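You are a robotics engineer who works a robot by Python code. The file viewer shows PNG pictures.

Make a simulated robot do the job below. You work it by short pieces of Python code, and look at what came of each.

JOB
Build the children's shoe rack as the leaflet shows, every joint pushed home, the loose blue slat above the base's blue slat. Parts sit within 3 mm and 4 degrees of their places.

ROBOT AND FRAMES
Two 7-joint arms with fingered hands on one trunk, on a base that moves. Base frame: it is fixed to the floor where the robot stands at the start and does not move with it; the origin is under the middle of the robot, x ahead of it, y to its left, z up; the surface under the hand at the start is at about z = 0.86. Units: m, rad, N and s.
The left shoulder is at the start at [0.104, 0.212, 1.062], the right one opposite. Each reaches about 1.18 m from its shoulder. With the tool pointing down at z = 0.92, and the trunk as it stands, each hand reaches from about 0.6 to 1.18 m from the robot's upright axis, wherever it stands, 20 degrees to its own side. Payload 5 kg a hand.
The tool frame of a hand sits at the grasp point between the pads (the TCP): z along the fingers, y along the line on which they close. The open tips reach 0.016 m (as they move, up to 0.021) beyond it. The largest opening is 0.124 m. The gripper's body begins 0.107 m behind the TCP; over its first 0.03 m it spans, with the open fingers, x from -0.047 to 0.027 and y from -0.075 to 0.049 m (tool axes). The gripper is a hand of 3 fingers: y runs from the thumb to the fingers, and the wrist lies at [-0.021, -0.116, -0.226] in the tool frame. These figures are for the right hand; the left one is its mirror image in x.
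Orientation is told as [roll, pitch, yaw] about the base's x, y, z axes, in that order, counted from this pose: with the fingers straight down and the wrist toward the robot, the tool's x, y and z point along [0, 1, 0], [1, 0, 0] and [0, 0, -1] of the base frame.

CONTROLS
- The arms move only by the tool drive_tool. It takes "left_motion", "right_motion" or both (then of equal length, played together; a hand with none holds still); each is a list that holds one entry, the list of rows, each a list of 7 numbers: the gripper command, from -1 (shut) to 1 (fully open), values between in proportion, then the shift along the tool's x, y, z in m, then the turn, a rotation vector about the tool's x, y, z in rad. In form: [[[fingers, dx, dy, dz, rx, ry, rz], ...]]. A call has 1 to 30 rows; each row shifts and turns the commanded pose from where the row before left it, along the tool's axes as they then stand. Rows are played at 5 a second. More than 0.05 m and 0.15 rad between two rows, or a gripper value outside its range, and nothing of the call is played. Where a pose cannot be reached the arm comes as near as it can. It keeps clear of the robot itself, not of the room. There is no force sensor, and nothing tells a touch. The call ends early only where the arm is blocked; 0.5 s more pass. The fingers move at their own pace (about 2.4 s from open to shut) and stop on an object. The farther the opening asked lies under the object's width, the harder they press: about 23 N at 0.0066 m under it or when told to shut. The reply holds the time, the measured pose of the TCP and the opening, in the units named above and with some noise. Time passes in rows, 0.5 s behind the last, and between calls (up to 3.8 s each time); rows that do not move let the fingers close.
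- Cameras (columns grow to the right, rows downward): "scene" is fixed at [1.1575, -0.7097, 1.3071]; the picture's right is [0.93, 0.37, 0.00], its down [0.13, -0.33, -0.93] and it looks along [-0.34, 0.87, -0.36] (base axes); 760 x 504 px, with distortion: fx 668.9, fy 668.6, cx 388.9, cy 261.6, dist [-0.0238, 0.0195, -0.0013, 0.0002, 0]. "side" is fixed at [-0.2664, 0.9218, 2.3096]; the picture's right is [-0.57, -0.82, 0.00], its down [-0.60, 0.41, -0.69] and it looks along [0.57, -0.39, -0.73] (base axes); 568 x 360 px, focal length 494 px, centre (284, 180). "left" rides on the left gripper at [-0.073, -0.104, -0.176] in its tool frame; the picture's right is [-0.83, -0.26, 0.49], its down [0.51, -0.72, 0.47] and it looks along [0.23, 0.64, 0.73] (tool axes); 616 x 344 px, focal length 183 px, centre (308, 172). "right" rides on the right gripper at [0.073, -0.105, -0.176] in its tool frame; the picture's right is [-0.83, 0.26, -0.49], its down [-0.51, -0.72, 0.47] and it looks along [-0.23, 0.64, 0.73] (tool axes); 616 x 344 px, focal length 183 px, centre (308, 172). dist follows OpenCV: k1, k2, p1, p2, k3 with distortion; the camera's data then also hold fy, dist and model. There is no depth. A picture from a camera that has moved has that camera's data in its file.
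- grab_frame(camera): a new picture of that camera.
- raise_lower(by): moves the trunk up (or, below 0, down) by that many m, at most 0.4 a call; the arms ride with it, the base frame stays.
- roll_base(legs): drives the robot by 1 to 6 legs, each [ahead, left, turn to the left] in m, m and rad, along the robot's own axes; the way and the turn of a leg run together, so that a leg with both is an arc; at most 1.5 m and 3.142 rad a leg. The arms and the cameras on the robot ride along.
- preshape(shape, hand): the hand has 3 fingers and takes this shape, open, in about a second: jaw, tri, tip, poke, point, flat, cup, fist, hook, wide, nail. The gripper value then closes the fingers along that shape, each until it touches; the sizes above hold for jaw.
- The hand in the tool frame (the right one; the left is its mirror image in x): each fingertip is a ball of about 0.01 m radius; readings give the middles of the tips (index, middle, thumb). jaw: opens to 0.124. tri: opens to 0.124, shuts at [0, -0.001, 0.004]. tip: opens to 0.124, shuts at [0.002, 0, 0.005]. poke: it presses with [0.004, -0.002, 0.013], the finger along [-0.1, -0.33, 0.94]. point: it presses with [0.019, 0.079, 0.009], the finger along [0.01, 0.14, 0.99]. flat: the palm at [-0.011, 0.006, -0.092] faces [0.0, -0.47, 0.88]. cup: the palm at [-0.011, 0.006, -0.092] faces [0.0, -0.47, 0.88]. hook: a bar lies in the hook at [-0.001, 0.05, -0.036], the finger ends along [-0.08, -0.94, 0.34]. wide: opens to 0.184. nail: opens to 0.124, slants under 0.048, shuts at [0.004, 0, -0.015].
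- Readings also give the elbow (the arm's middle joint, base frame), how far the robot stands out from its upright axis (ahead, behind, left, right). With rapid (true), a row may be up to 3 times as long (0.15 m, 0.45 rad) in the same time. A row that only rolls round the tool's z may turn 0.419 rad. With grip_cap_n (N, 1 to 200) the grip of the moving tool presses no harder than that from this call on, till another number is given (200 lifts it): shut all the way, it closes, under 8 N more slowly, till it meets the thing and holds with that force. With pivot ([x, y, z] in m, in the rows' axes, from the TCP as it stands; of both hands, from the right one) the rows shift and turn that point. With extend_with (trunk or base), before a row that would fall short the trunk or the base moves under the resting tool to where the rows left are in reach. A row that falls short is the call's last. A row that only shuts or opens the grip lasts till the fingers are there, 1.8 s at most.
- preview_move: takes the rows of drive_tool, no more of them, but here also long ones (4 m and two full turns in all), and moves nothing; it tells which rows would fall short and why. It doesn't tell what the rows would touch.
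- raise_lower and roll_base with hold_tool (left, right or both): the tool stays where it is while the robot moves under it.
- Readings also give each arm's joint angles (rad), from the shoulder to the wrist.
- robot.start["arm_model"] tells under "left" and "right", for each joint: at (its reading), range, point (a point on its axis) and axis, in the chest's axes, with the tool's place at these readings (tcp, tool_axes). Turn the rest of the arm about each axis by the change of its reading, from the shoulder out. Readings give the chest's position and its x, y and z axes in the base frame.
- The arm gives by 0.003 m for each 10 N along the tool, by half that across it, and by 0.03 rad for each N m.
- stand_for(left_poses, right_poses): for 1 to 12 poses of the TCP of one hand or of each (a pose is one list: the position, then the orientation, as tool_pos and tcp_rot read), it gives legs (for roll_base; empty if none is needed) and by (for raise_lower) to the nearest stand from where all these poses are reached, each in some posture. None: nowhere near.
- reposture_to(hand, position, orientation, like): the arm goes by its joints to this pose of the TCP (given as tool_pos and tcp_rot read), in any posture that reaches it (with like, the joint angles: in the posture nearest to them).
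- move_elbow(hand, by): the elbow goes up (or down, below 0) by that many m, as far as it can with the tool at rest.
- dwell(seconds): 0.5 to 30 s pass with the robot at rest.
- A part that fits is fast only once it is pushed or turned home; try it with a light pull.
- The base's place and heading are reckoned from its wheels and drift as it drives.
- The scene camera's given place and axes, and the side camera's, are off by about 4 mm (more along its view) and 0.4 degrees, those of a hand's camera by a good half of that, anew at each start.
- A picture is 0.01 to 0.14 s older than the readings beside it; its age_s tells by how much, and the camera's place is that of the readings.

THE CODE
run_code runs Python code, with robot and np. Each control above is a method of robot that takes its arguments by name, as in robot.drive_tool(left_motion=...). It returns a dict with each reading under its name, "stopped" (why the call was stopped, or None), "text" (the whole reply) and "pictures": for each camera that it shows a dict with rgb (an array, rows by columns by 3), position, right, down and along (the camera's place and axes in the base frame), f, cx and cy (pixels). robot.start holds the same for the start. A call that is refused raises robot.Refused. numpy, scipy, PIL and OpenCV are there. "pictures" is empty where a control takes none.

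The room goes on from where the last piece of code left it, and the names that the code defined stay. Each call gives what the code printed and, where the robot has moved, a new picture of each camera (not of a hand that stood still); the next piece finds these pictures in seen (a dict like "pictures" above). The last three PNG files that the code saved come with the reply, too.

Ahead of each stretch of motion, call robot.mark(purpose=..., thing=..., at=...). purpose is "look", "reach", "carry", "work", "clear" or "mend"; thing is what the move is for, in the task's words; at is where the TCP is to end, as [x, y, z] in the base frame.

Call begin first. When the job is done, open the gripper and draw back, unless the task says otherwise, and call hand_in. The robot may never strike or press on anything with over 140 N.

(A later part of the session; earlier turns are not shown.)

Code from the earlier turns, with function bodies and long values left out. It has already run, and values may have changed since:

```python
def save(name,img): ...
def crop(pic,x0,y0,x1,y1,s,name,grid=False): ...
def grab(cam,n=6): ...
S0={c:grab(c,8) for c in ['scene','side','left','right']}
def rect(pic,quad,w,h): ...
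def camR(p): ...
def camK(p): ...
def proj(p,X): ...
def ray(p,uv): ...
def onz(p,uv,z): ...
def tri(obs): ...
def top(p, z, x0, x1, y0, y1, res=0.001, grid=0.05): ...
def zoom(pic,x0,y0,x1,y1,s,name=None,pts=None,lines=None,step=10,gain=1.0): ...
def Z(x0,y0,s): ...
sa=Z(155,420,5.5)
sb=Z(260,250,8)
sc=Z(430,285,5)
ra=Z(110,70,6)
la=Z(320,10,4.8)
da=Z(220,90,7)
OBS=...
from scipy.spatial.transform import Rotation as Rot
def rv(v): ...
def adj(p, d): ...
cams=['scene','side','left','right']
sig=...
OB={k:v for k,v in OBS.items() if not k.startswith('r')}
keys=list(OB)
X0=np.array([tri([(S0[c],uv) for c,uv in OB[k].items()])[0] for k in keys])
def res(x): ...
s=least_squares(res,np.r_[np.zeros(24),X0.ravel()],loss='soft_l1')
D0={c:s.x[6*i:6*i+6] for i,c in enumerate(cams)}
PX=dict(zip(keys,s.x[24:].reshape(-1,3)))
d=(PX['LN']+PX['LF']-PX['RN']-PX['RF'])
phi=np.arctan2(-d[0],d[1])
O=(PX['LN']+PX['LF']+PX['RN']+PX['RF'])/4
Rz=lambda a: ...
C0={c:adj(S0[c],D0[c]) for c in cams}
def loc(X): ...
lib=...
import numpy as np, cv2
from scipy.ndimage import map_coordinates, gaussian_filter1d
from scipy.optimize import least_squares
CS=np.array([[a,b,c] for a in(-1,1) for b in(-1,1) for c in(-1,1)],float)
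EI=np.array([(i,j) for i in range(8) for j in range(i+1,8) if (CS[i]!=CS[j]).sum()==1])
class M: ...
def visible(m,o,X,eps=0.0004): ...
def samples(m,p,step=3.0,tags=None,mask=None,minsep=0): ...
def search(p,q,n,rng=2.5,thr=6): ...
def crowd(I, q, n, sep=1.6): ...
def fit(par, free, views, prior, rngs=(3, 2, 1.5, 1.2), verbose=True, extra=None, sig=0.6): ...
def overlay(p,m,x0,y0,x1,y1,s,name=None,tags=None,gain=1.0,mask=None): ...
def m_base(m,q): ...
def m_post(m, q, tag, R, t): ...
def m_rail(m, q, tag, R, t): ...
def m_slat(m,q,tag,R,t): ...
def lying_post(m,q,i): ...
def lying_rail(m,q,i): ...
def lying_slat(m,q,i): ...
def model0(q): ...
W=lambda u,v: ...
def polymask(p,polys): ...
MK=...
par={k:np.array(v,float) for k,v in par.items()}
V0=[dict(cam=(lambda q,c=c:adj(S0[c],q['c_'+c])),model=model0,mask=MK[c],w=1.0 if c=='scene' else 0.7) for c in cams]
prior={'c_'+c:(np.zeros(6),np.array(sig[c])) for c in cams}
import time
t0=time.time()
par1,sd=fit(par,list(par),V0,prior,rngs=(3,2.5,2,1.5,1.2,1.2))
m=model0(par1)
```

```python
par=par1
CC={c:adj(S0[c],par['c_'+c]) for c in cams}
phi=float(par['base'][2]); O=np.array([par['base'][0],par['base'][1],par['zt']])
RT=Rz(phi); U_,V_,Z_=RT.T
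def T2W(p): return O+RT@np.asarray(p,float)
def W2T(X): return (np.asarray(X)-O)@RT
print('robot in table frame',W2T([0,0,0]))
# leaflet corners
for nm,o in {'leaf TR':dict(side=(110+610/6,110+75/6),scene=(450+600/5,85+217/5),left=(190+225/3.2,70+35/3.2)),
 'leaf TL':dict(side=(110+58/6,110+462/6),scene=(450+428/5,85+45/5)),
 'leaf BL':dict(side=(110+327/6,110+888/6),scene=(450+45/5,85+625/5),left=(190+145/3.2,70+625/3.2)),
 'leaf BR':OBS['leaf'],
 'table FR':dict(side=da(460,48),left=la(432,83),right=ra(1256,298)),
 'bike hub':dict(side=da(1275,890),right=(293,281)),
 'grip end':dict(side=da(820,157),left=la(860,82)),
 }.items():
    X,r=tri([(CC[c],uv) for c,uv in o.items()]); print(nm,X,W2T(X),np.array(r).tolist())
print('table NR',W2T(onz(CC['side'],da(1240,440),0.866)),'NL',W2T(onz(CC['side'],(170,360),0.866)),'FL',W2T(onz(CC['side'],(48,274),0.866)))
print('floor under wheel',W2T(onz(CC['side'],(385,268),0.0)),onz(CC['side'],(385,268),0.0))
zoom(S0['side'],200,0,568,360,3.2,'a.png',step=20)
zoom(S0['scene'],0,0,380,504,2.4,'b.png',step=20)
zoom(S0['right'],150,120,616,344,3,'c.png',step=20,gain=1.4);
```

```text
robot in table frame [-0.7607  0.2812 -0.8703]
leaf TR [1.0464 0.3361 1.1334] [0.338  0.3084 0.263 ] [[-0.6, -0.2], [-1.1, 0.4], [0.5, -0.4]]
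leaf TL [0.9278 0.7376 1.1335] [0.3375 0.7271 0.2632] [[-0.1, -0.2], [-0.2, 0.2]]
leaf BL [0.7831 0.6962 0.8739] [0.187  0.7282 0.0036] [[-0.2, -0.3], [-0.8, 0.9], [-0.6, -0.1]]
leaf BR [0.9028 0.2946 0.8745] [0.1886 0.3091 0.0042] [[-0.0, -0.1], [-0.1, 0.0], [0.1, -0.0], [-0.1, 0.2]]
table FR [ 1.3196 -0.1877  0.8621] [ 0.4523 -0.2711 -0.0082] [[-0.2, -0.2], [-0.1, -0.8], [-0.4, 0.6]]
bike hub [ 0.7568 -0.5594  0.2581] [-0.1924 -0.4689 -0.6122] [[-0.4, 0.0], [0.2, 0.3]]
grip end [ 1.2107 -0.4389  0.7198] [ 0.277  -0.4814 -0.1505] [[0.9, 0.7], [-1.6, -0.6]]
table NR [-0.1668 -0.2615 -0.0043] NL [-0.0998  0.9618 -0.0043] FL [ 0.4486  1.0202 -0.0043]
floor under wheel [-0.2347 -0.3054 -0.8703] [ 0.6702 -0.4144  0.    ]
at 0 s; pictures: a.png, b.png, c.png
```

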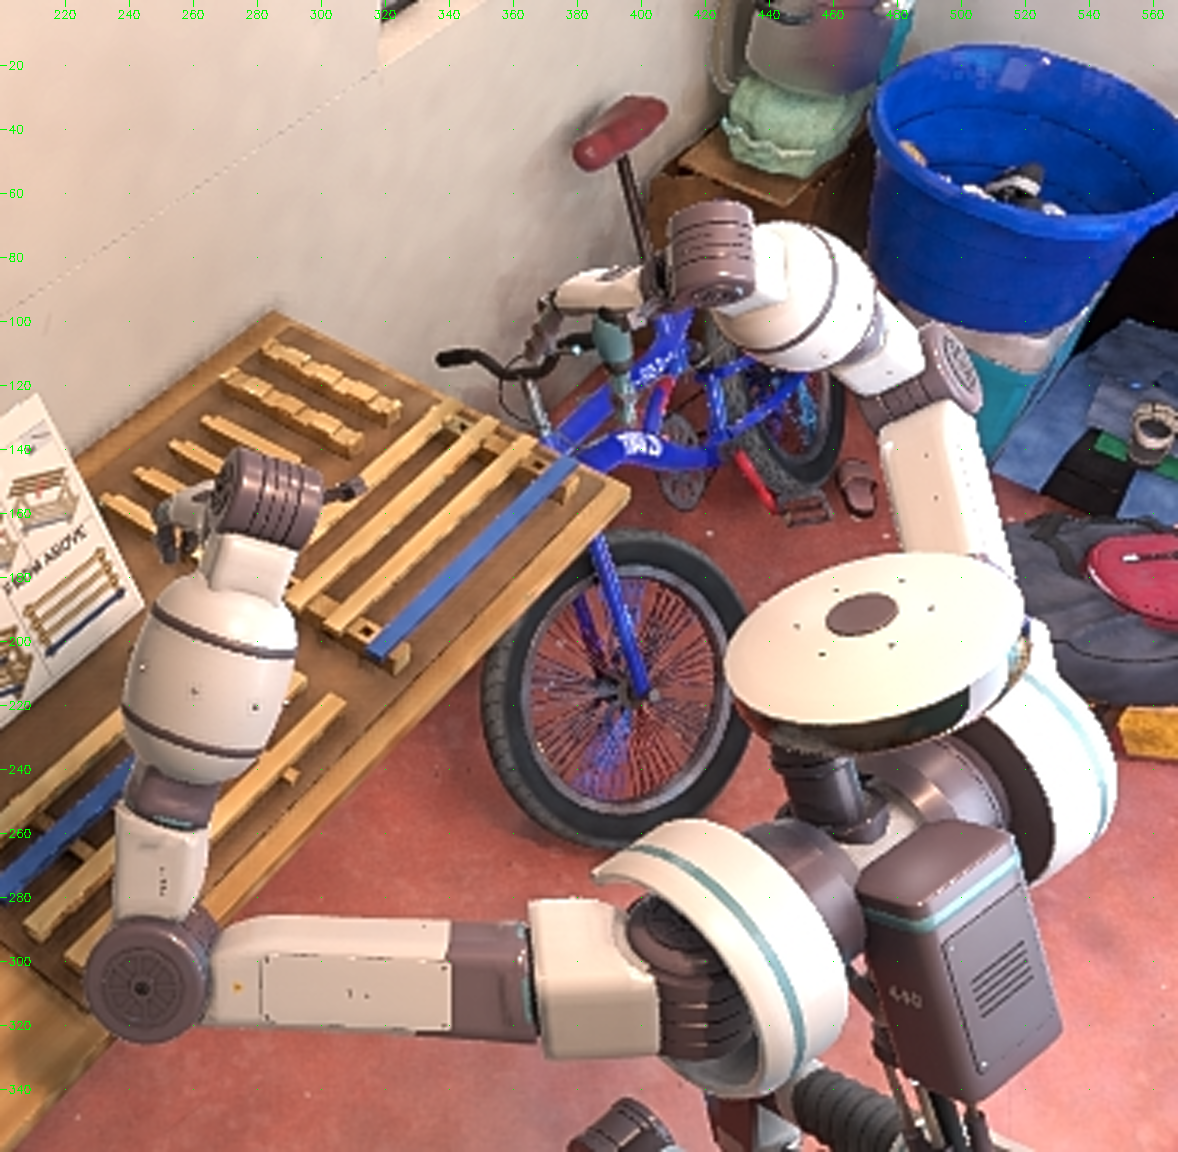

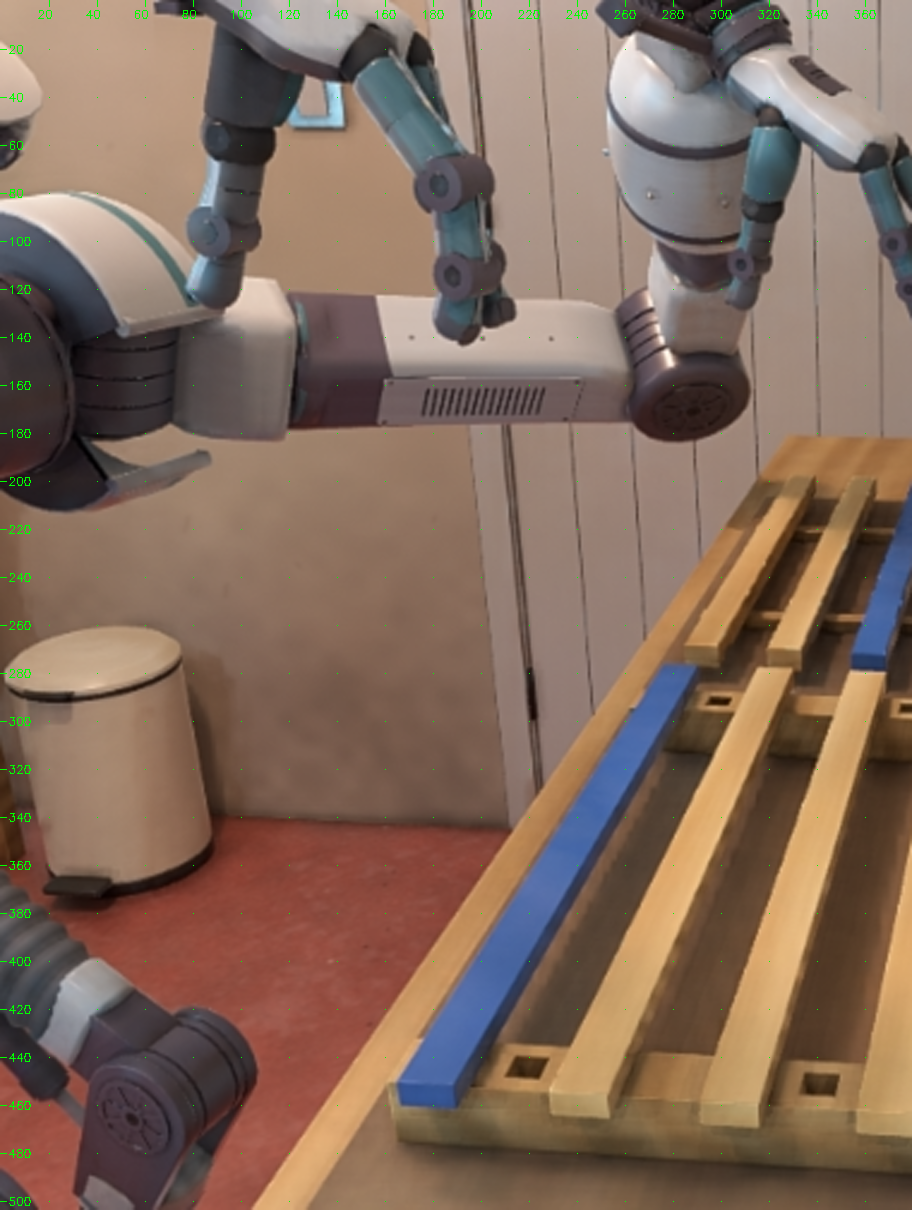

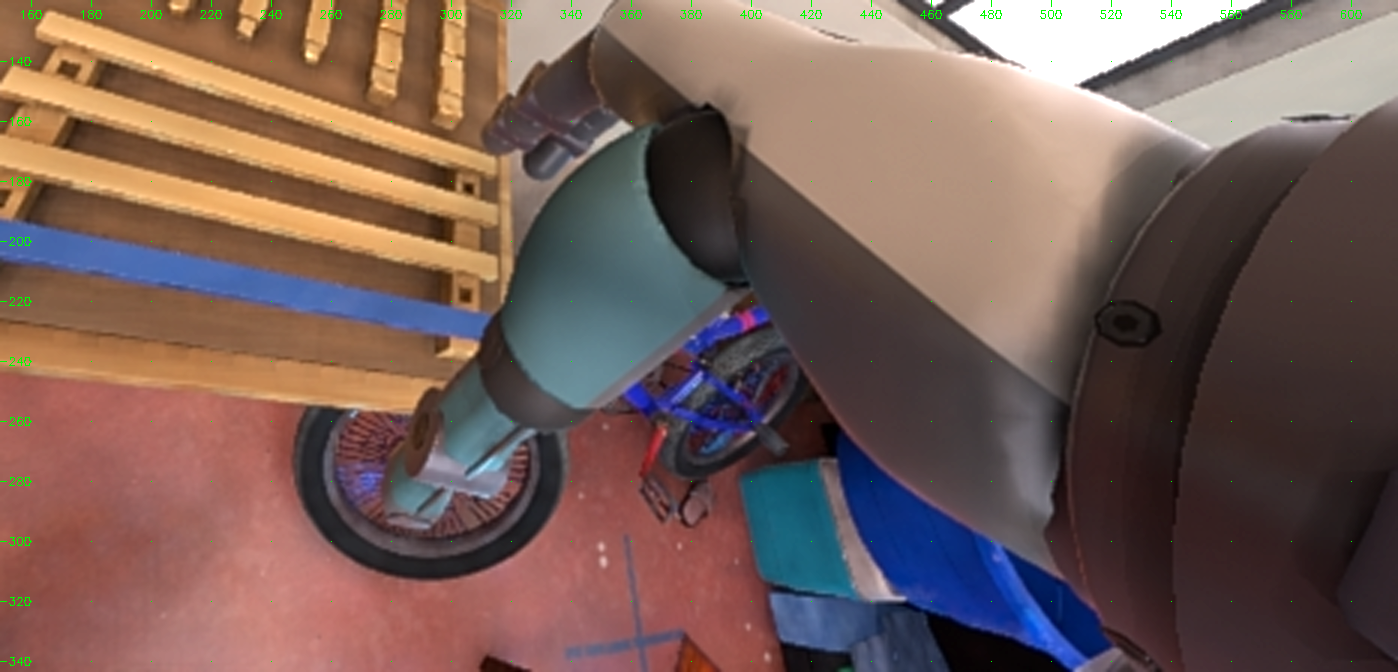

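```python
lib2=r'''
AM=robot.start['arm_model']
R0=np.array([[0,1,0],[1,0,0],[0,0,-1.]]).T
def rpy2R(r): return Rot.from_euler('xyz',r).as_matrix()@R0
def R2rpy(R): return Rot.from_matrix(R@R0.T).as_euler('xyz')
def rod(a,t):
    K=np.array([[0,-a[2],a[1]],[a[2],0,-a[0]],[-a[1],a[0],0]]); return np.eye(3)+np.sin(t)*K+(1-np.cos(t))*K@K
ARM={}
for h in AM:
    a=AM[h]; ax=np.array(a['axis']); ax/=np.linalg.norm(ax,axis=1,keepdims=True)
    u,s_,vt=np.linalg.svd(np.array(a['tool_axes']).T)
    ARM[h]=dict(at=np.array(a['at']),rng=np.array(a['range']),pt=np.array(a['point']),ax=ax,tcp=np.array(a['tcp']),R=u@vt)
def fk(h,q,ch):
    a=ARM[h]; R=ch[1].copy(); t=ch[0].copy(); P=[];A=[]
    for i in range(7):
        P.append(R@a['pt'][i]+t); A.append(R@a['ax'][i])
        Ri=rod(a['ax'][i],q[i]-a['at'][i]); t=t+R@(a['pt'][i]-Ri@a['pt'][i]); R=R@Ri
    return R@a['tcp']+t,R@a['R'],np.array(P),np.array(A)
def ik(h,p,R,ch,q0,it=80,center=0.0):
    a=ARM[h]; q=np.array(q0,float); lo,hi=a['rng'].T
    for k in range(it):
        t,Rc,P,A=fk(h,q,ch); e=np.r_[p-t,0.3*Rot.from_matrix(R@Rc.T).as_rotvec()]
        if np.linalg.norm(e)<2e-4 and (center==0 or k>25): break
        J=np.vstack([np.cross(A,t-P).T,0.3*A.T]); 
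        n=np.linalg.norm(e); e=e*min(1,0.1/max(n,1e-9)); act=np.ones(7)
        for _ in range(3):
            Ja=J*act; Ji=Ja.T@np.linalg.inv(Ja@Ja.T+1e-4*np.eye(6)); dq=Ji@e
            if center:
                g=np.maximum(0,0.6-(q-lo))-np.maximum(0,0.6-(hi-q)); dq+=act*((np.eye(7)-Ji@Ja)@(g*center))
            bad=((q+dq<lo)|(q+dq>hi))&(act>0)&((q<=lo+1e-6)|(q>=hi-1e-6))
            if not bad.any(): break
            act[bad]=0
        q=np.clip(q+dq,lo,hi)
    t,Rc,P,A=fk(h,q,ch); e=np.r_[p-t,0.3*Rot.from_matrix(R@Rc.T).as_rotvec()]
    return q,np.linalg.norm(e),P
def margin(h,q): lo,hi=ARM[h]['rng'].T; return np.minimum(q-lo,hi-q)
def slerp_path(p0,R0_,p1,R1,n):
    w=Rot.from_matrix(R0_.T@R1).as_rotvec()
    return [(p0+(p1-p0)*s,R0_@rv(w*s)) for s in np.arange(1,n+1)/n]
'''
exec(lib2)
st=robot.start
CH0=(np.array(st['chest position']),np.array(st['chest axes']).T)
Q0={h:np.array(st[h+'_joint angles']) for h in('left','right')}
for h in Q0: print(fk(h,Q0[h],CH0)[0],st[h+'_tool_pos'],fk(h,Q0[h],CH0)[2][3])
def chest_at(u,v,dyaw,dz=0):
    pos=T2W([u,v,0]); R=Rz(phi+dyaw)
    return (np.r_[pos[:2],0]+R@np.array([0.0866,0.003,1.0732+dz]),R@CH0[1])
def TR(x=None,y=None,z=None):
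    # tool axes given in table frame
    if x is None: x=np.cross(y,z)
    if y is None: y=np.cross(z,x)
    if z is None: z=np.cross(x,y)
    return RT@np.array([x,y,z],float).T
def post_grasp_R(th): return TR(y=[0,1,0],z=[np.sin(th),0,-np.cos(th)])
def post_ins_R(th,k):
    d=np.array([np.cos(k),np.sin(k),0]); up=np.array([0,0,1.])
    return TR(z=d*np.cos(th)-up*np.sin(th),x=up*np.cos(th)+d*np.sin(th))
def chain(h,poses,ch,q,names=None):
    out=[]; p,R=fk(h,q,ch)[:2]
    for i,(p1,R1) in enumerate(poses):
        worst=0
        for pp,RR in slerp_path(p,R,p1,R1,6):
            q,e,P=ik(h,pp,RR,ch,q,center=0.2); worst=max(worst,e)
        p,R=p1,R1
        print((names[i] if names else i),'err %.4f %.4f'%(e,worst),'q',q.round(2),'m %.2f'%margin(h,q).min(),'elb',W2T(P[3]).round(2),'wr',W2T(P[5]).round(2))
    return q
th=np.radians(20)
for stand in [(-0.62,0.12,0,0),(-0.62,0.12,0,0.12)]:
    ch=chest_at(*stand); print(stand)
    poses=[];names=[]
    for vp,(hu,hv) in zip([.209,.141,.073,.005],[(.061,.19),(-.061,.19),(.061,-.19),(-.061,-.19)]):
        poses+=[(T2W([.225,vp,.012]),post_grasp_R(th)),(T2W([hu,hv,.14]),post_ins_R(th,np.pi/2))]; names+=['grasp','ins']
    Rd=TR(y=[0,1,0],z=[0,0,-1])
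    poses+=[(T2W([.27,-.08,.015]),Rd),(T2W([0,.19,.185]),Rd),(T2W([.27,-.165,.015]),Rd),(T2W([0,-.19,.185]),Rd)]; names+=['rail','on','rail','on']
    chain('right',poses,ch,Q0['right'],names)
    Rs=TR(y=[1,0,0],z=[0,0,-1])
    chain('left',[(T2W(p),Rs) for p in [(-.095,.51,.02),(.092,0,.2),(.08,.51,.02),(-.092,0,.2)]],ch,Q0['left'])
```

```text
[0.684  0.3246 1.1172] [0.6819, 0.3251, 1.1173] [0.4078 0.5796 1.0024]
[ 0.6599 -0.1415  1.192 ] [0.6599, -0.1417, 1.1913] [ 0.4785 -0.5033  1.1415]
(-0.62, 0.12, 0, 0)
grasp err 0.0000 0.0000 q [ 2.12  0.46 -1.34  1.54  1.54 -1.04 -0.64] m 0.85 elb [-0.07 -0.27  0.15] wr [0.17 0.09 0.23]
ins err 0.0000 0.0000 q [ 1.76  0.83 -1.02  2.24  0.84 -0.74  1.94] m 0.27 elb [-0.2  -0.42  0.05] wr [-0.05 -0.03  0.2 ]
grasp err 0.0000 0.0000 q [ 2.19  0.59 -1.44  1.59  1.66 -0.97 -0.72] m 0.78 elb [-0.1  -0.32  0.18] wr [0.17 0.03 0.23]
ins err 0.0068 0.0068 q [ 1.88  0.95 -1.18  2.51  0.64 -0.79  2.27] m 0.00 elb [-0.22 -0.46  0.1 ] wr [-0.17 -0.03  0.2 ]
grasp err 0.0000 0.0000 q [ 2.32  0.7  -1.62  1.62  1.84 -0.88 -0.85] m 0.65 elb [-0.13 -0.37  0.23] wr [ 0.17 -0.04  0.23]
ins err 0.0000 0.0000 q [ 1.87  1.54 -1.19  1.99  2.53 -0.54  0.34] m 0.33 elb [-0.47 -0.57  0.19] wr [-0.05 -0.41  0.2 ]
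grasp err 0.0000 0.0000 q [ 2.02  0.77 -1.19  1.62  1.68 -1.13 -0.91] m 0.88 elb [-0.15 -0.4   0.13] wr [ 0.17 -0.11  0.23]
ins err 0.0000 0.0001 q [ 2.21  1.8  -1.54  2.24  2.57 -0.54  0.3 ] m 0.28 elb [-0.59 -0.56  0.19] wr [-0.18 -0.41  0.2 ]
rail err 0.0000 0.0000 q [ 2.17  0.66 -1.36  1.12  2.03 -1.43 -1.12] m 0.58 elb [-0.12 -0.35  0.18] wr [ 0.29 -0.2   0.24]
on err 0.0000 0.0000 q [ 2.38  0.59 -1.29  1.87  1.96 -1.25 -0.23] m 0.58 elb [-0.11 -0.32  0.27] wr [0.02 0.07 0.41]
rail err 0.0000 0.0000 q [ 2.21  0.73 -1.42  1.05  2.11 -1.48 -1.25] m 0.53 elb [-0.14 -0.38  0.19] wr [ 0.29 -0.28  0.24]
on err 0.0000 0.0000 q [ 2.41  1.21 -1.32  1.82  2.25 -1.54 -0.83] m 0.47 elb [-0.32 -0.52  0.24] wr [ 0.02 -0.31  0.41]
0 err 0.0000 0.0000 q [ 2.04  1.72 -1.24  2.48  1.24 -1.19  0.85] m 0.03 elb [-0.55  0.81  0.21] wr [-0.21  0.53  0.25]
1 err 0.0000 0.0000 q [ 2.59  0.33 -1.48  1.8   1.31 -1.63  1.45] m 0.38 elb [-0.08  0.46  0.36] wr [-0.02  0.02  0.43]
2 err 0.0000 0.0000 q [ 2.28  1.37 -1.51  2.09  1.2  -1.19  0.79] m 0.42 elb [-0.39  0.8   0.2 ] wr [-0.04  0.53  0.25]
3 err 0.0000 0.0000 q [ 2.71  0.32 -1.42  2.16  1.5  -1.74  1.82] m 0.26 elb [-0.11  0.45  0.41] wr [-0.21  0.02  0.43]
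(-0.62, 0.12, 0, 0.12)
grasp err 0.0000 0.0000 q [ 2.03  0.47 -1.46  1.53  1.48 -0.87 -0.67] m 0.87 elb [-0.08 -0.27  0.23] wr [0.17 0.09 0.23]
ins err 0.0000 0.0000 q [ 1.47  0.8  -0.96  2.21  0.69 -0.64  1.83] m 0.31 elb [-0.25 -0.41  0.08] wr [-0.05 -0.03  0.2 ]
grasp err 0.0000 0.0000 q [ 2.15  0.59 -1.63  1.58  1.65 -0.76 -0.76] m 0.82 elb [-0.1  -0.32  0.28] wr [0.17 0.03 0.23]
ins err 0.0000 0.0000 q [ 1.42  0.91 -1.05  2.49  0.4  -0.74  2.12] m 0.02 elb [-0.28 -0.45  0.09] wr [-0.18 -0.03  0.2 ]
grasp err 0.0000 0.0000 q [ 2.24  0.69 -1.76  1.6   1.81 -0.7  -0.9 ] m 0.73 elb [-0.13 -0.37  0.31] wr [ 0.17 -0.04  0.23]
ins err 0.0001 0.0001 q [ 1.13  1.49 -0.68  1.96  2.68 -0.46  0.01] m 0.19 elb [-0.46 -0.56  0.27] wr [-0.05 -0.41  0.2 ]
grasp err 0.0000 0.0000 q [ 1.7   0.7  -0.96  1.61  1.47 -1.16 -0.98] m 0.85 elb [-0.17 -0.38  0.14] wr [ 0.17 -0.11  0.23]
ins err 0.0001 0.0002 q [ 2.49  1.79 -2.07  2.2   2.65 -0.46 -0.01] m 0.21 elb [-0.59 -0.56  0.27] wr [-0.18 -0.41  0.2 ]
rail err 0.0000 0.0001 q [ 2.04  0.66 -1.37  1.11  2.   -1.32 -1.2 ] m 0.69 elb [-0.12 -0.35  0.24] wr [ 0.29 -0.2   0.24]
on err 0.0000 0.0000 q [ 2.27  0.63 -1.41  1.96  1.83 -1.11 -0.25] m 0.55 elb [-0.11 -0.34  0.33] wr [0.02 0.07 0.41]
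rail err 0.0000 0.0000 q [ 2.04  0.72 -1.37  1.04  2.04 -1.39 -1.33] m 0.62 elb [-0.14 -0.38  0.25] wr [ 0.29 -0.28  0.24]
on err 0.0000 0.0000 q [ 2.16  1.27 -1.28  1.91  2.14 -1.39 -0.91] m 0.60 elb [-0.34 -0.54  0.31] wr [ 0.02 -0.31  0.41]
0 err 0.0000 0.0000 q [ 1.7   1.71 -1.28  2.48  0.89 -0.96  1.01] m 0.04 elb [-0.54  0.81  0.34] wr [-0.21  0.53  0.25]
1 err 0.0000 0.0000 q [ 2.48  0.34 -1.61  1.9   1.17 -1.53  1.57] m 0.47 elb [-0.07  0.46  0.43] wr [-0.02  0.02  0.43]
2 err 0.0000 0.0000 q [ 2.26  1.37 -1.77  2.09  1.   -0.98  0.92] m 0.42 elb [-0.39  0.8   0.31] wr [-0.04  0.53  0.25]
3 err 0.0000 0.0000 q [ 2.61  0.3  -1.6   2.27  1.31 -1.65  1.96] m 0.24 elb [-0.08  0.44  0.49] wr [-0.21  0.02  0.43]
at 0 s; pictures: none, as the robot has not moved
```

```python
def rows_to(p0,R0_,poses,g):
    rows=[]; p,R=np.array(p0),R0_
    for i,(p1,R1) in enumerate(poses):
        gi=g[i] if np.ndim(g) else g
        rows.append([float(gi)]+[float(a) for a in R.T@(p1-p)]+[float(a) for a in Rot.from_matrix(R.T@R1).as_rotvec()]); p,R=p1,R1
    return rows
def Lgrasp_R(th): return TR(y=[0,-1,0],z=[np.sin(th),0,-np.cos(th)])
def Lins_R(th,k):
    d=np.array([np.cos(k),np.sin(k),0]); up=np.array([0,0,1.])
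    return TR(z=d*np.cos(th)-up*np.sin(th),x=-(up*np.cos(th)+d*np.sin(th)))
pl,Rl=np.array(st['left_tool_pos']),rpy2R(st['left_tcp_rot'])
r=robot.preview_move(left_motion=[rows_to(pl,Rl,[(T2W([.2,.2,.1]),Lgrasp_R(th)),(T2W([.061,.19,.2]),Lins_R(th,-np.pi/2))],1)])
print(r['text']); print(r.keys())
pose=lambda p,R:[float(a) for a in np.r_[p,R2rpy(R)]]
Rd=TR(y=[0,1,0],z=[0,0,-1])
LP=[pose(T2W([.225,v,.012]),Lgrasp_R(th)) for v in(.005,.209)]+[pose(T2W([a,b,.14]),Lins_R(th,-np.pi/2)) for a in(-.061,.061) for b in(-.19,.19)]+[pose(T2W(p),Rs) for p in [(-.095,.51,.02),(.092,0,.2),(-.092,0,.2)]]
RP=[pose(T2W(p),Rd) for p in[(.27,-.08,.015),(.27,-.165,.015),(0,.19,.2),(0,-.19,.2)]]
print(robot.stand_for(left_poses=LP,right_poses=RP)['text'])
for stand in [(-0.62,0.05,0,0.15),(-0.66,0.05,0,0.15)]:
  for k in(-np.pi/2,):
    ch=chest_at(*stand); print(stand,k)
    poses=[];names=[]
    for vp,(hu,hv) in zip([.005,.073,.141,.209],[(.061,-.19),(-.061,-.19),(.061,.19),(-.061,.19)]):
        poses+=[(T2W([.225,vp,.012]),Lgrasp_R(th)),(T2W([hu,hv,.14]),Lins_R(th,k))]; names+=['grasp','ins']
    poses+=[(T2W(p),Rs) for p in [(-.095,.51,.02),(.092,0,.2),(.08,.51,.02),(-.092,0,.2)]]; names+=['slat','on']*2
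    chain('left',poses,ch,Q0['left'],names)
    chain('right',[(T2W([.27,-.08,.015]),Rd),(T2W([0,.19,.185]),Rd),(T2W([.27,-.165,.015]),Rd),(T2W([0,-.19,.185]),Rd)],ch,Q0['right'])
```

```text
every row is in reach
left fingertips at the last pose, as now bent (base frame): [[0.885, 0.158, 1.078], [0.883, 0.165, 1.054], [0.746, 0.122, 1.07]]
dict_keys(['stopped', 'text', 'every row is in reach', 'left fingertips at the last pose, as now bent (base frame)', 'pictures'])
legs: [[0.3, -0.225, 0.0], [0.0, 0.0, 0.524]]
by: 0.0
(-0.62, 0.05, 0, 0.15) -1.5707963267948966
grasp err 0.0000 0.0000 q [ 1.83  0.5  -1.23  1.55  1.36 -0.99 -0.75] m 0.90 elb [-0.11  0.46  0.19] wr [0.17 0.12 0.23]
ins err 0.0000 0.0000 q [ 1.23  0.24 -0.8   2.05  0.45 -0.93  1.58] m 0.46 elb [-0.24  0.36 -0.04] wr [-0.05  0.03  0.2 ]
grasp err 0.0000 0.0000 q [ 1.91  0.63 -1.34  1.58  1.51 -0.91 -0.83] m 0.93 elb [-0.13  0.52  0.22] wr [0.17 0.19 0.23]
ins err 0.0000 0.0000 q [ 1.17  0.31 -0.95  2.31  0.23 -1.04  1.8 ] m 0.20 elb [-0.27  0.38 -0.05] wr [-0.18  0.03  0.2 ]
grasp err 0.0000 0.0000 q [ 2.02  0.75 -1.5   1.6   1.68 -0.82 -0.95] m 0.92 elb [-0.15  0.56  0.27] wr [0.17 0.26 0.23]
ins err 0.0000 0.0000 q [ 2.14  1.29 -1.82  2.14  2.08 -0.02  0.64] m 0.37 elb [-0.35  0.71  0.32] wr [-0.05  0.41  0.2 ]
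grasp err 0.0000 0.0000 q [ 1.77  0.8  -1.13  1.59  1.59 -1.03 -1.06] m 0.93 elb [-0.19  0.58  0.2 ] wr [0.17 0.32 0.23]
ins err 0.0000 0.0000 q [ 1.22  1.47 -0.95  2.41  0.81 -0.1   1.79] m 0.10 elb [-0.46  0.74  0.29] wr [-0.18  0.41  0.2 ]
slat err 0.0000 0.0000 q [ 1.52  1.81 -1.23  2.36  0.9  -0.74  0.92] m 0.15 elb [-0.57  0.74  0.4 ] wr [-0.21  0.53  0.25]
on err 0.0000 0.0000 q [ 2.44  0.49 -1.62  2.    1.12 -1.5   1.54] m 0.51 elb [-0.09  0.46  0.43] wr [-0.02  0.02  0.43]
slat err 0.0000 0.0000 q [ 2.24  1.44 -1.8   2.    1.04 -0.86  0.77] m 0.51 elb [-0.42  0.73  0.33] wr [-0.04  0.53  0.25]
on err 0.0000 0.0000 q [ 2.57  0.46 -1.64  2.4   1.24 -1.63  1.93] m 0.12 elb [-0.1   0.45  0.49] wr [-0.21  0.02  0.43]
0 err 0.0000 0.0000 q [ 1.94  0.57 -1.26  1.13  1.86 -1.3  -1.12] m 0.71 elb [-0.11 -0.39  0.23] wr [ 0.29 -0.2   0.24]
1 err 0.0000 0.0000 q [ 2.14  0.47 -1.32  1.91  1.67 -1.16 -0.16] m 0.60 elb [-0.08 -0.35  0.31] wr [0.02 0.07 0.41]
2 err 0.0000 0.0000 q [ 1.94  0.65 -1.26  1.09  1.91 -1.35 -1.23] m 0.66 elb [-0.13 -0.42  0.24] wr [ 0.29 -0.28  0.24]
3 err 0.0000 0.0000 q [ 2.01  1.18 -1.16  1.99  2.03 -1.33 -0.78] m 0.53 elb [-0.31 -0.59  0.31] wr [ 0.02 -0.31  0.41]
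(-0.66, 0.05, 0, 0.15) -1.5707963267948966
grasp err 0.0000 0.0000 q [ 1.85  0.44 -1.21  1.41  1.41 -1.   -0.85] m 0.84 elb [-0.14  0.44  0.19] wr [0.17 0.12 0.23]
ins err 0.0000 0.0000 q [ 1.3   0.25 -0.81  1.96  0.51 -0.87  1.57] m 0.55 elb [-0.26  0.36 -0.02] wr [-0.05  0.03  0.2 ]
grasp err 0.0000 0.0000 q [ 1.92  0.57 -1.33  1.45  1.56 -0.93 -0.93] m 0.97 elb [-0.15  0.49  0.22] wr [0.17 0.19 0.23]
ins err 0.0000 0.0000 q [ 1.24  0.33 -0.95  2.23  0.29 -0.98  1.81] m 0.28 elb [-0.28  0.39 -0.03] wr [-0.18  0.03  0.2 ]
grasp err 0.0000 0.0000 q [ 2.03  0.68 -1.5   1.46  1.75 -0.84 -1.05] m 0.94 elb [-0.17  0.54  0.27] wr [0.17 0.26 0.23]
ins err 0.0000 0.0000 q [ 2.04  1.23 -1.69  2.04  2.21 -0.08  0.51] m 0.47 elb [-0.37  0.7   0.3 ] wr [-0.05  0.41  0.2 ]
grasp err 0.0000 0.0000 q [ 1.88  0.75 -1.26  1.45  1.7  -0.98 -1.14] m 1.03 elb [-0.2   0.57  0.22] wr [0.17 0.32 0.23]
ins err 0.0000 0.0000 q [ 1.63  1.42 -1.33  2.33  0.99 -0.09  1.64] m 0.19 elb [-0.47  0.73  0.29] wr [-0.18  0.41  0.2 ]
slat err 0.0000 0.0000 q [ 2.11  1.71 -1.71  2.29  0.96 -0.87  0.8 ] m 0.23 elb [-0.59  0.74  0.34] wr [-0.21  0.53  0.25]
on err 0.0000 0.0000 q [ 2.42  0.48 -1.62  1.9   1.11 -1.47  1.46] m 0.54 elb [-0.12  0.45  0.43] wr [-0.02  0.02  0.43]
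slat err 0.0000 0.0000 q [ 2.21  1.36 -1.77  1.9   1.07 -0.85  0.74] m 0.61 elb [-0.42  0.73  0.33] wr [-0.04  0.53  0.25]
on err 0.0000 0.0000 q [ 2.54  0.49 -1.64  2.32  1.2  -1.6   1.84] m 0.19 elb [-0.14  0.46  0.47] wr [-0.21  0.02  0.43]
0 err 0.0000 0.0000 q [ 1.97  0.47 -1.25  0.92  1.87 -1.34 -1.22] m 0.66 elb [-0.13 -0.34  0.24] wr [ 0.29 -0.2   0.24]
1 err 0.0000 0.0000 q [ 2.13  0.45 -1.31  1.8   1.69 -1.17 -0.25] m 0.71 elb [-0.11 -0.34  0.31] wr [0.02 0.07 0.41]
2 err 0.0000 0.0000 q [ 1.97  0.54 -1.25  0.88  1.91 -1.4  -1.33] m 0.61 elb [-0.14 -0.38  0.25] wr [ 0.29 -0.28  0.24]
3 err 0.0000 0.0000 q [ 2.01  1.11 -1.15  1.88  2.02 -1.36 -0.81] m 0.63 elb [-0.32 -0.57  0.3 ] wr [ 0.02 -0.31  0.41]
at 0 s; pictures: scene, side
```

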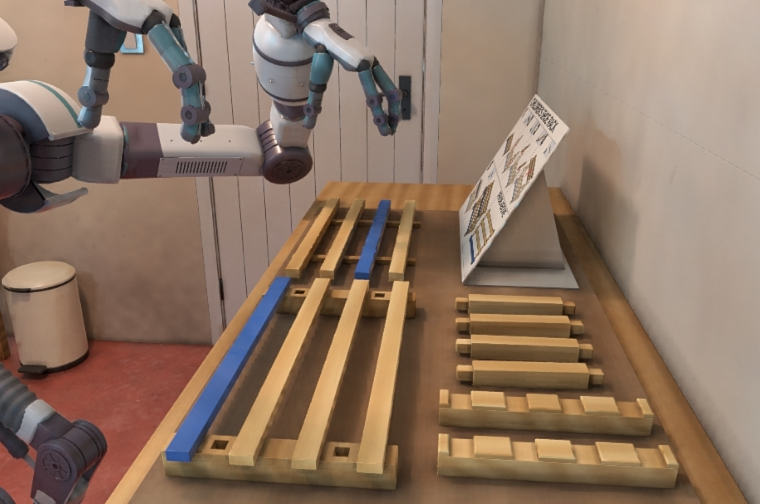

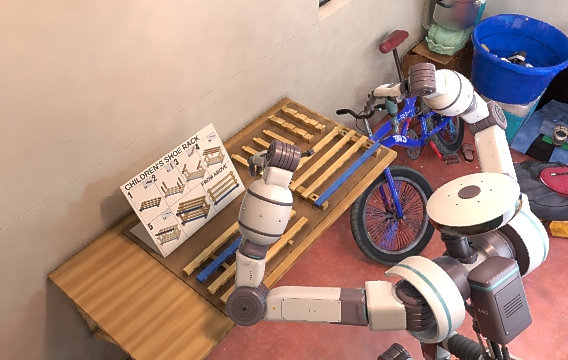

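```python
KEYS=['time_s','left_tool_pos','left_tcp_rot','left_gripper_width','left_elbow','left_joint angles','right_tool_pos','right_tcp_rot','right_gripper_width','right_elbow','right_joint angles','chest position','robot x, y, heading']
LAST=dict(st)
def upd(r,show=True):
    global LAST
    LAST={**LAST,**{k:v for k,v in r.items() if k!='pictures'}}
    if show: print(r['text'])
    return r
robot.mark(purpose='reach',thing='first post (take a stand at the table)',at=[float(a) for a in T2W([.225,.073,.022])])
r=upd(robot.raise_lower(by=0.18,hold_tool='both'))
```

```text
time_s: 3.4
left_tool_pos: [0.6828, 0.3244, 1.1165]
left_tcp_rot: [-0.001, 0.0, 0.0]
left_gripper_width: 0.1237
left_shape: jaw
left_fingertips: [[-0.0087, 0.0717, 0.0041], [0.0161, 0.0714, 0.0057], [-0.0003, -0.0722, 0.0024]]
left_joint angles: [1.422, 1.028, -0.524, 2.093, 1.037, -1.682, 0.716]
left_elbow: [0.3048, 0.6123, 1.1022]
right_tool_pos: [0.6589, -0.1402, 1.19]
right_tcp_rot: [-0.001, 0.0, 0.0]
right_gripper_width: 0.1235
right_shape: jaw
right_fingertips: [[0.0088, 0.0707, 0.0039], [-0.0162, 0.0715, 0.0049], [0.0003, -0.0718, 0.0015]]
right_joint angles: [1.99, 0.834, -1.056, 2.138, 1.159, -1.77, 1.141]
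right_elbow: [0.4181, -0.5477, 1.2319]
trunk travel left (down, up): [-0.43, 0.133]
robot x, y, heading: [0.0034, -0.0031, -0.003]
stands out: [0.779, 0.26, 0.709, 0.635]
chest position: [0.056, 0.0003, 1.2437]
chest axes: [[0.8867, 0.0, -0.4623], [0.0, 1.0, 0.0], [0.4623, 0.0, 0.8867]]
at 3 s; pictures: scene, side
```

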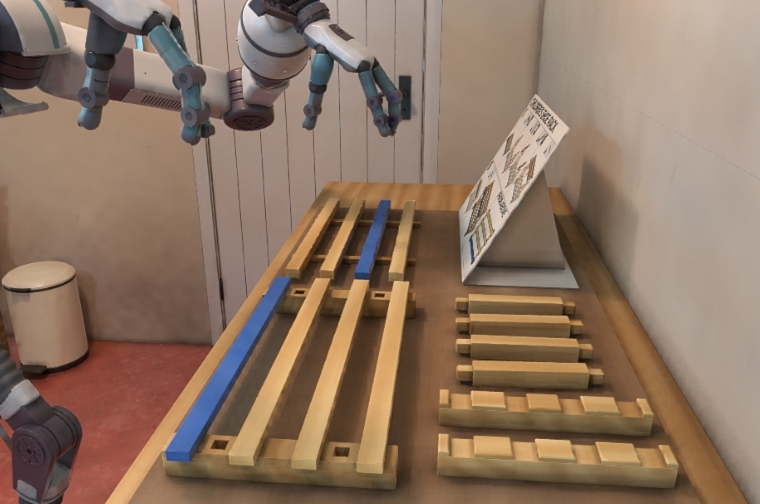

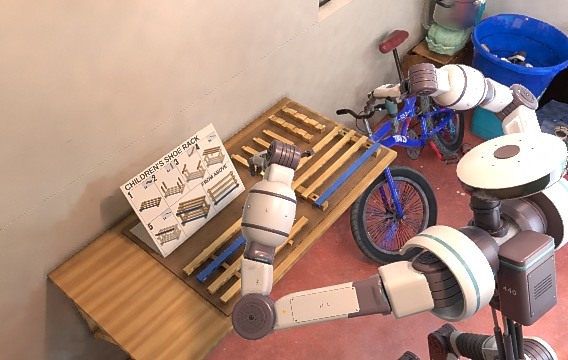

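```python
r=robot.grab_frame(camera='right'); print(r['text']); print([k for k in r])
for i in range(5):
    p=robot.grab_frame(camera='right')['pictures']['right']; print(p['position'],p['along'],p['right'])
def chest_now(): return (np.array(LAST['chest position']),np.array(LAST['chest axes']).T)
CH1=chest_now()
for h in Q0:
    q=Q0[h].copy()
    for s_ in np.linspace(0,1,10):
        Rr=slerp_path(CH0[0],CH0[1],CH1[0],CH1[1],10)
    for c in Rr: q,e,P_=ik(h,np.array(LAST[h+'_tool_pos']),rpy2R(LAST[h+'_tcp_rot']),c,q)
    print(h,q.round(3),LAST[h+'_joint angles'],P_[3])
def chest_at(u,v,dyaw):
    pos=T2W([u,v,0]); R=Rz(phi+dyaw)
    return (np.r_[pos[:2],0]+R@np.array([CH1[0][0]-0.0034,0.003,CH1[0][2]]),R@CH1[1])
def segdist(a,b,X):
    t=np.clip(((X-a)@(b-a))/((b-a)@(b-a)),0,1); return np.linalg.norm(a+t[:,None]*(b-a)-X,axis=1)
def chain(h,poses,ch,q,names=None,obst=None,n=8):
    p,R=fk(h,q,ch)[:2]
    for i,(p1,R1) in enumerate(poses):
        worst=0
        for pp,RR in slerp_path(p,R,p1,R1,n):
            q,e,P=ik(h,pp,RR,ch,q); worst=max(worst,e)
        p,R=p1,R1
        tops=np.array([T2W([a,b,.188]) for a,b in[(-.061,-.19),(.061,-.19),(-.061,.19),(.061,.19)]])
        print((names[i] if names else i),'err %.4f %.4f'%(e,worst),'q',q.round(2),'m %.2f'%margin(h,q).min(),'elb',W2T(P[3]).round(2),'wr',W2T(P[5]).round(2),'d',segdist(P[3],P[5],tops).round(2))
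    return q
th=np.radians(10)
for stand in [(-0.60,0.06,0)]:
    ch=chest_at(*stand); print(stand)
    chain('right',[(T2W([.225,.073,.022]),post_grasp_R(th)),(T2W([-.061,-.19,.14]),post_ins_R(th,np.pi/2)),(T2W([.225,.005,.022]),post_grasp_R(th)),(T2W([.061,-.19,.14]),post_ins_R(th,np.pi/2)),
      (T2W([.27,-.08,.02]),Rd),(T2W([0,.19,.19]),Rd),(T2W([.27,-.165,.02]),Rd),(T2W([0,-.19,.19]),Rd)],ch,np.array(LAST['right_joint angles']))
    chain('left',[(T2W([.225,.141,.022]),Lgrasp_R(th)),(T2W([-.061,.19,.14]),Lins_R(th,-np.pi/2)),(T2W([.225,.209,.022]),Lgrasp_R(th)),(T2W([.061,.19,.14]),Lins_R(th,-np.pi/2))]+[(T2W(p),Rs) for p in [(-.095,.51,.02),(.092,0,.2),(.08,.51,.02),(-.092,0,.2),(-.092,.19,.2)]],ch,np.array(LAST['left_joint angles']))
```

```text
taken
['stopped', 'text', 'taken', 'pictures']
[ 0.5554 -0.0677  1.366 ] [ 0.6417 -0.2316 -0.7312] [ 0.2618 -0.83    0.4926]
[ 0.5554 -0.0677  1.366 ] [ 0.6417 -0.2316 -0.7312] [ 0.2618 -0.83    0.4926]
[ 0.5554 -0.0677  1.366 ] [ 0.6417 -0.2316 -0.7312] [ 0.2618 -0.83    0.4926]
[ 0.5554 -0.0677  1.366 ] [ 0.6417 -0.2316 -0.7312] [ 0.2618 -0.83    0.4926]
[ 0.5554 -0.0677  1.366 ] [ 0.6417 -0.2316 -0.7312] [ 0.2618 -0.83    0.4926]
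left [ 1.42   1.027 -0.521  2.096  1.036 -1.684  0.717] [1.422, 1.028, -0.524, 2.093, 1.037, -1.682, 0.716] [0.3043 0.6121 1.1043]
right [ 1.986  0.832 -1.054  2.14   1.156 -1.772  1.142] [1.99, 0.834, -1.056, 2.138, 1.159, -1.77, 1.141] [ 0.4194 -0.5441  1.2297]
(-0.6, 0.06, 0)
0 err 0.0001 0.0001 q [ 1.69  0.49 -1.23  1.39  1.58 -1.09 -0.87] m 0.89 elb [-0.12 -0.34  0.22] wr [ 0.21 -0.04  0.25] d [0.09 0.05 0.36 0.28]
1 err 0.0000 0.0001 q [-0.11  1.33  0.21  2.19  2.86 -0.36 -0.28] m 0.00 elb [-0.56 -0.62  0.26] wr [-0.18 -0.42  0.16] d [0.26 0.33 0.62 0.65]
2 err 0.0000 0.0002 q [ 1.61  0.57 -1.1   1.41  1.56 -1.18 -0.95] m 0.83 elb [-0.14 -0.38  0.2 ] wr [ 0.21 -0.11  0.25] d [0.1  0.05 0.41 0.34]
3 err 0.0001 0.0001 q [ 0.74  1.25 -0.5   1.93  2.63 -0.42 -0.01] m 0.23 elb [-0.46 -0.6   0.21] wr [-0.05 -0.42  0.16] d [0.23 0.26 0.61 0.62]
4 err 0.0000 0.0001 q [ 1.65  0.5  -1.03  1.06  1.69 -1.41 -1.15] m 0.60 elb [-0.12 -0.35  0.21] wr [ 0.29 -0.2   0.25] d [0.13 0.1  0.49 0.45]
5 err 0.0000 0.0001 q [ 1.75  0.43 -1.09  1.89  1.53 -1.35 -0.19] m 0.62 elb [-0.1  -0.32  0.25] wr [0.02 0.07 0.42] d [0.1  0.16 0.27 0.26]
6 err 0.0001 0.0001 q [ 1.66  0.58 -1.01  1.01  1.73 -1.46 -1.26] m 0.55 elb [-0.14 -0.39  0.22] wr [ 0.29 -0.28  0.25] d [0.18 0.15 0.54 0.51]
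7 err 0.0000 0.0000 q [ 1.57  1.11 -0.86  1.95  1.93 -1.44 -0.77] m 0.56 elb [-0.31 -0.57  0.28] wr [ 0.02 -0.31  0.42] d [0.26 0.26 0.55 0.55]
0 err 0.0000 0.0000 q [ 1.47  0.51 -0.85  1.42  1.42 -1.33 -0.99] m 0.67 elb [-0.16  0.49  0.15] wr [0.21 0.26 0.25] d [0.52 0.47 0.2  0.14]
1 err 0.0001 0.0001 q [ 0.39  1.12 -0.25  2.33  1.63 -0.26  0.85] m 0.19 elb [-0.52  0.7   0.15] wr [-0.18  0.42  0.16] d [0.62 0.65 0.26 0.33]
2 err 0.0000 0.0002 q [ 1.44  0.59 -0.8   1.41  1.47 -1.36 -1.07] m 0.65 elb [-0.18  0.52  0.15] wr [0.21 0.32 0.25] d [0.58 0.54 0.24 0.19]
3 err 0.0000 0.0001 q [ 0.75  0.95 -0.42  2.06  1.69 -0.43  0.78] m 0.45 elb [-0.42  0.65  0.09] wr [-0.05  0.42  0.16] d [0.61 0.62 0.23 0.26]
4 err 0.0001 0.0001 q [ 0.6   1.88 -0.65  2.34  0.69 -0.6   1.23] m 0.17 elb [-0.52  0.74  0.49] wr [-0.21  0.53  0.25] d [0.74 0.77 0.38 0.44]
5 err 0.0000 0.0002 q [ 1.59  0.28 -0.9   1.97  0.58 -2.    1.08] m 0.01 elb [-0.1   0.38  0.17] wr [-0.02  0.02  0.43] d [0.32 0.33 0.1  0.16]
6 err 0.0001 0.0001 q [ 0.9   1.26 -0.49  1.97  0.94 -1.08  0.61] m 0.54 elb [-0.43  0.72  0.23] wr [-0.04  0.53  0.25] d [0.72 0.73 0.35 0.36]
7 err 0.0000 0.0002 q [ 1.92  0.4  -1.28  2.37  0.99 -2.    1.73] m 0.00 elb [-0.08  0.43  0.31] wr [-0.21  0.02  0.43] d [0.35 0.42 0.2  0.27]
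8 err 0.0159 0.0159 q [ 1.97  0.94 -1.27  2.51  1.11 -1.72  1.47] m 0.00 elb [-0.22  0.64  0.35] wr [-0.19  0.21  0.43] d [0.48 0.53 0.27 0.35]
at 3 s; pictures: none, as the robot has not moved
```

```python
ds=Z(200,0,3.2); rs=Z(150,120,3)
ps=[ds(*a) for a in[(640,527),(720,570),(748,630),(735,760),(680,825),(610,848),(530,810),(490,740),(485,660),(520,595)]]
pr=[rs(*a) for a in[(303,410),(293,460),(320,530),(380,572),(450,578),(520,545),(560,490),(566,440)]]
def wheel(x):
    n=np.array([np.cos(x[3])*np.cos(x[4]),np.sin(x[3])*np.cos(x[4]),np.sin(x[4])]); a=np.cross(n,[0,0,1]); a/=np.linalg.norm(a); b=np.cross(n,a)
    t=np.linspace(0,2*np.pi,720)[:,None]; return x[:3]+x[5]*(a*np.cos(t)+b*np.sin(t))
def rw(x):
    X=wheel(x); r=[]
    for c,pp in(('side',ps),('right',pr)):
        uv=proj(CC[c],X); r+=[np.linalg.norm(uv-np.array(p),axis=1).min() for p in pp]
    return np.r_[r,(x[:3]-[0.7568,-0.5594,0.2581])/0.02]
for a0 in(1.5,2.5,3.1):
  for e0 in(0.1,0.8):
    s=least_squares(rw,[0.7568,-0.5594,0.2581,a0,e0,.27],diff_step=1e-3); X=W2T(wheel(s.x))
    print(round(s.cost,1),s.x,X.min(0),X.max(0),'dist to base corner',np.linalg.norm(X[:,:2]-[-.335,-.27],axis=1).min())
p=grab('side',2); zoom(p,284,120,568,360,4,'a.png',step=20,gain=1.2);
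```

```text
119.4 [ 0.8545 -0.5697  0.1828  1.2546  0.759   0.2785] [-0.3555 -0.7297 -0.8896] [ 0.1523 -0.2832 -0.4855] dist to base corner 0.05824911663421473
119.5 [ 0.8538 -0.5684  0.1847  1.2674  0.7542  0.2779] [-0.356  -0.7261 -0.8882] [ 0.1522 -0.2839 -0.4831] dist to base corner 0.05815775983059316
5.4 [ 0.7906 -0.5489  0.2505  3.0198  0.6917  0.2686] [-0.347  -0.7242 -0.8267] [ 0.0329 -0.2126 -0.4129] dist to base corner 0.08339363096471462
5.4 [ 0.7903 -0.5484  0.2509  3.0137  0.6912  0.2682] [-0.3473 -0.7228 -0.826 ] [ 0.0329 -0.2129 -0.4128] dist to base corner 0.0836799659449134
5.4 [ 0.7903 -0.548   0.251   3.0115  0.6879  0.2683] [-0.3469 -0.7223 -0.8266] [ 0.0327 -0.2126 -0.4121] dist to base corner 0.08423569276668967
5.4 [ 0.7907 -0.5483  0.2516  3.0158  0.694   0.2681] [-0.3471 -0.723  -0.8248] [ 0.0335 -0.2127 -0.4126] dist to base corner 0.08336433136451098
at 3 s; pictures: a.png
```

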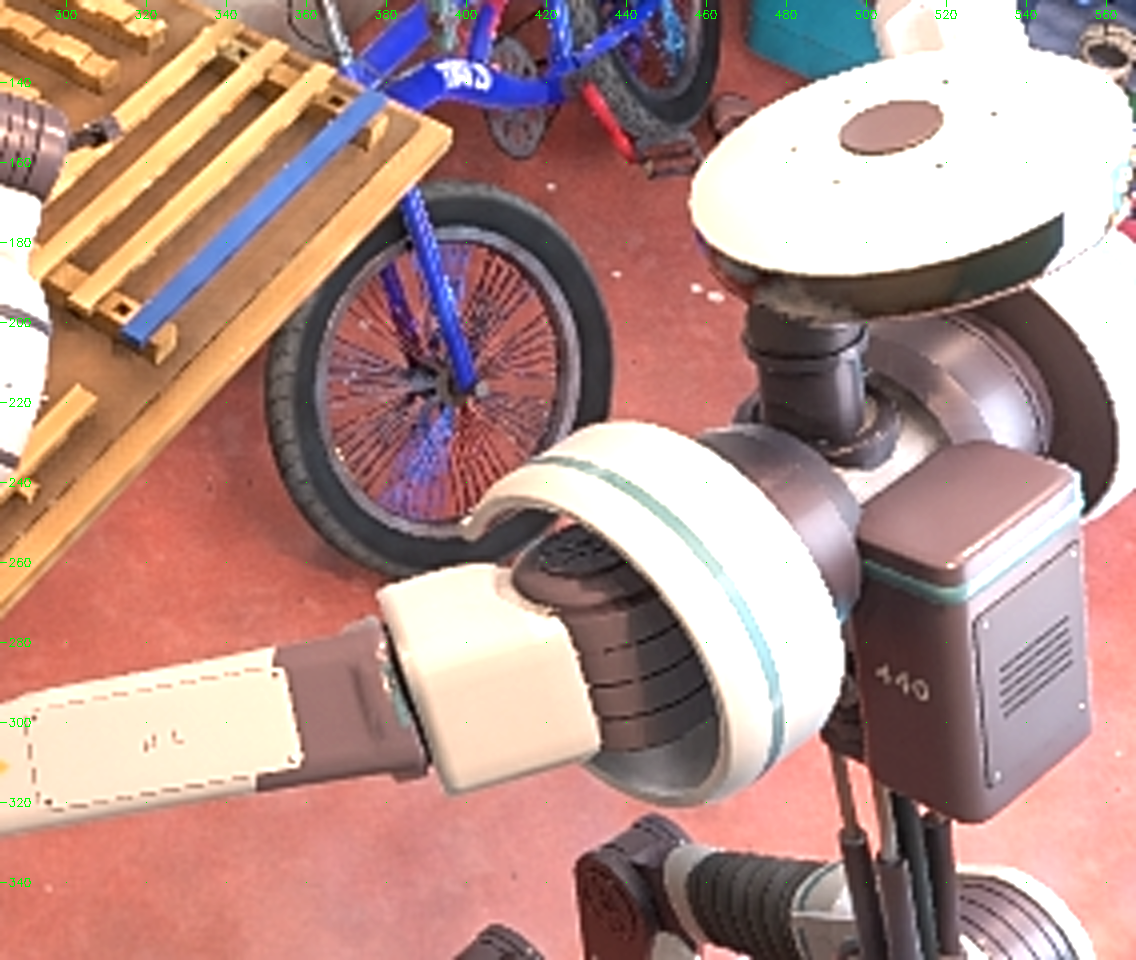

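```python
x,y,hd=LAST['robot x, y, heading']
tgt=T2W([-.635,.07,0])[:2]; dth=phi-hd
d=Rz(hd+dth/2)[:2,:2].T@(tgt-[x,y])*(dth/2)/np.sin(dth/2)
print(tgt,d,dth)
r=upd(robot.roll_base(legs=[[float(d[0]),float(d[1]),float(dth)]]))
```

```text
[ 0.1802 -0.1672] [ 0.1524 -0.188 ] 0.2890054601028717
time_s: 6.3
left_tool_pos: [0.7435, 0.3333, 1.1183]
left_tcp_rot: [-0.001, 0.001, 0.275]
left_gripper_width: 0.1237
left_shape: jaw
left_fingertips: [[-0.0087, 0.0717, 0.0041], [0.0161, 0.0714, 0.0057], [-0.0003, -0.0722, 0.0024]]
left_joint angles: [1.424, 1.028, -0.524, 2.094, 1.037, -1.684, 0.716]
left_elbow: [0.3032, 0.5076, 1.1043]
right_tool_pos: [0.8485, -0.1222, 1.1918]
right_tcp_rot: [0.0, -0.002, 0.277]
right_gripper_width: 0.1235
right_shape: jaw
right_fingertips: [[0.0088, 0.0707, 0.0039], [-0.0162, 0.0715, 0.0049], [0.0003, -0.0718, 0.0015]]
right_joint angles: [1.99, 0.834, -1.054, 2.138, 1.161, -1.77, 1.14]
right_elbow: [0.7306, -0.5796, 1.2307]
trunk travel left (down, up): [-0.429, 0.134]
robot x, y, heading: [0.1763, -0.1669, 0.272]
stands out: [0.778, 0.26, 0.709, 0.635]
chest position: [0.228, -0.1509, 1.2443]
chest axes: [[0.8534, 0.2414, -0.4621], [-0.2722, 0.9622, -0.0001], [0.4446, 0.1259, 0.8868]]
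at 6 s; pictures: scene, right, left, side
```

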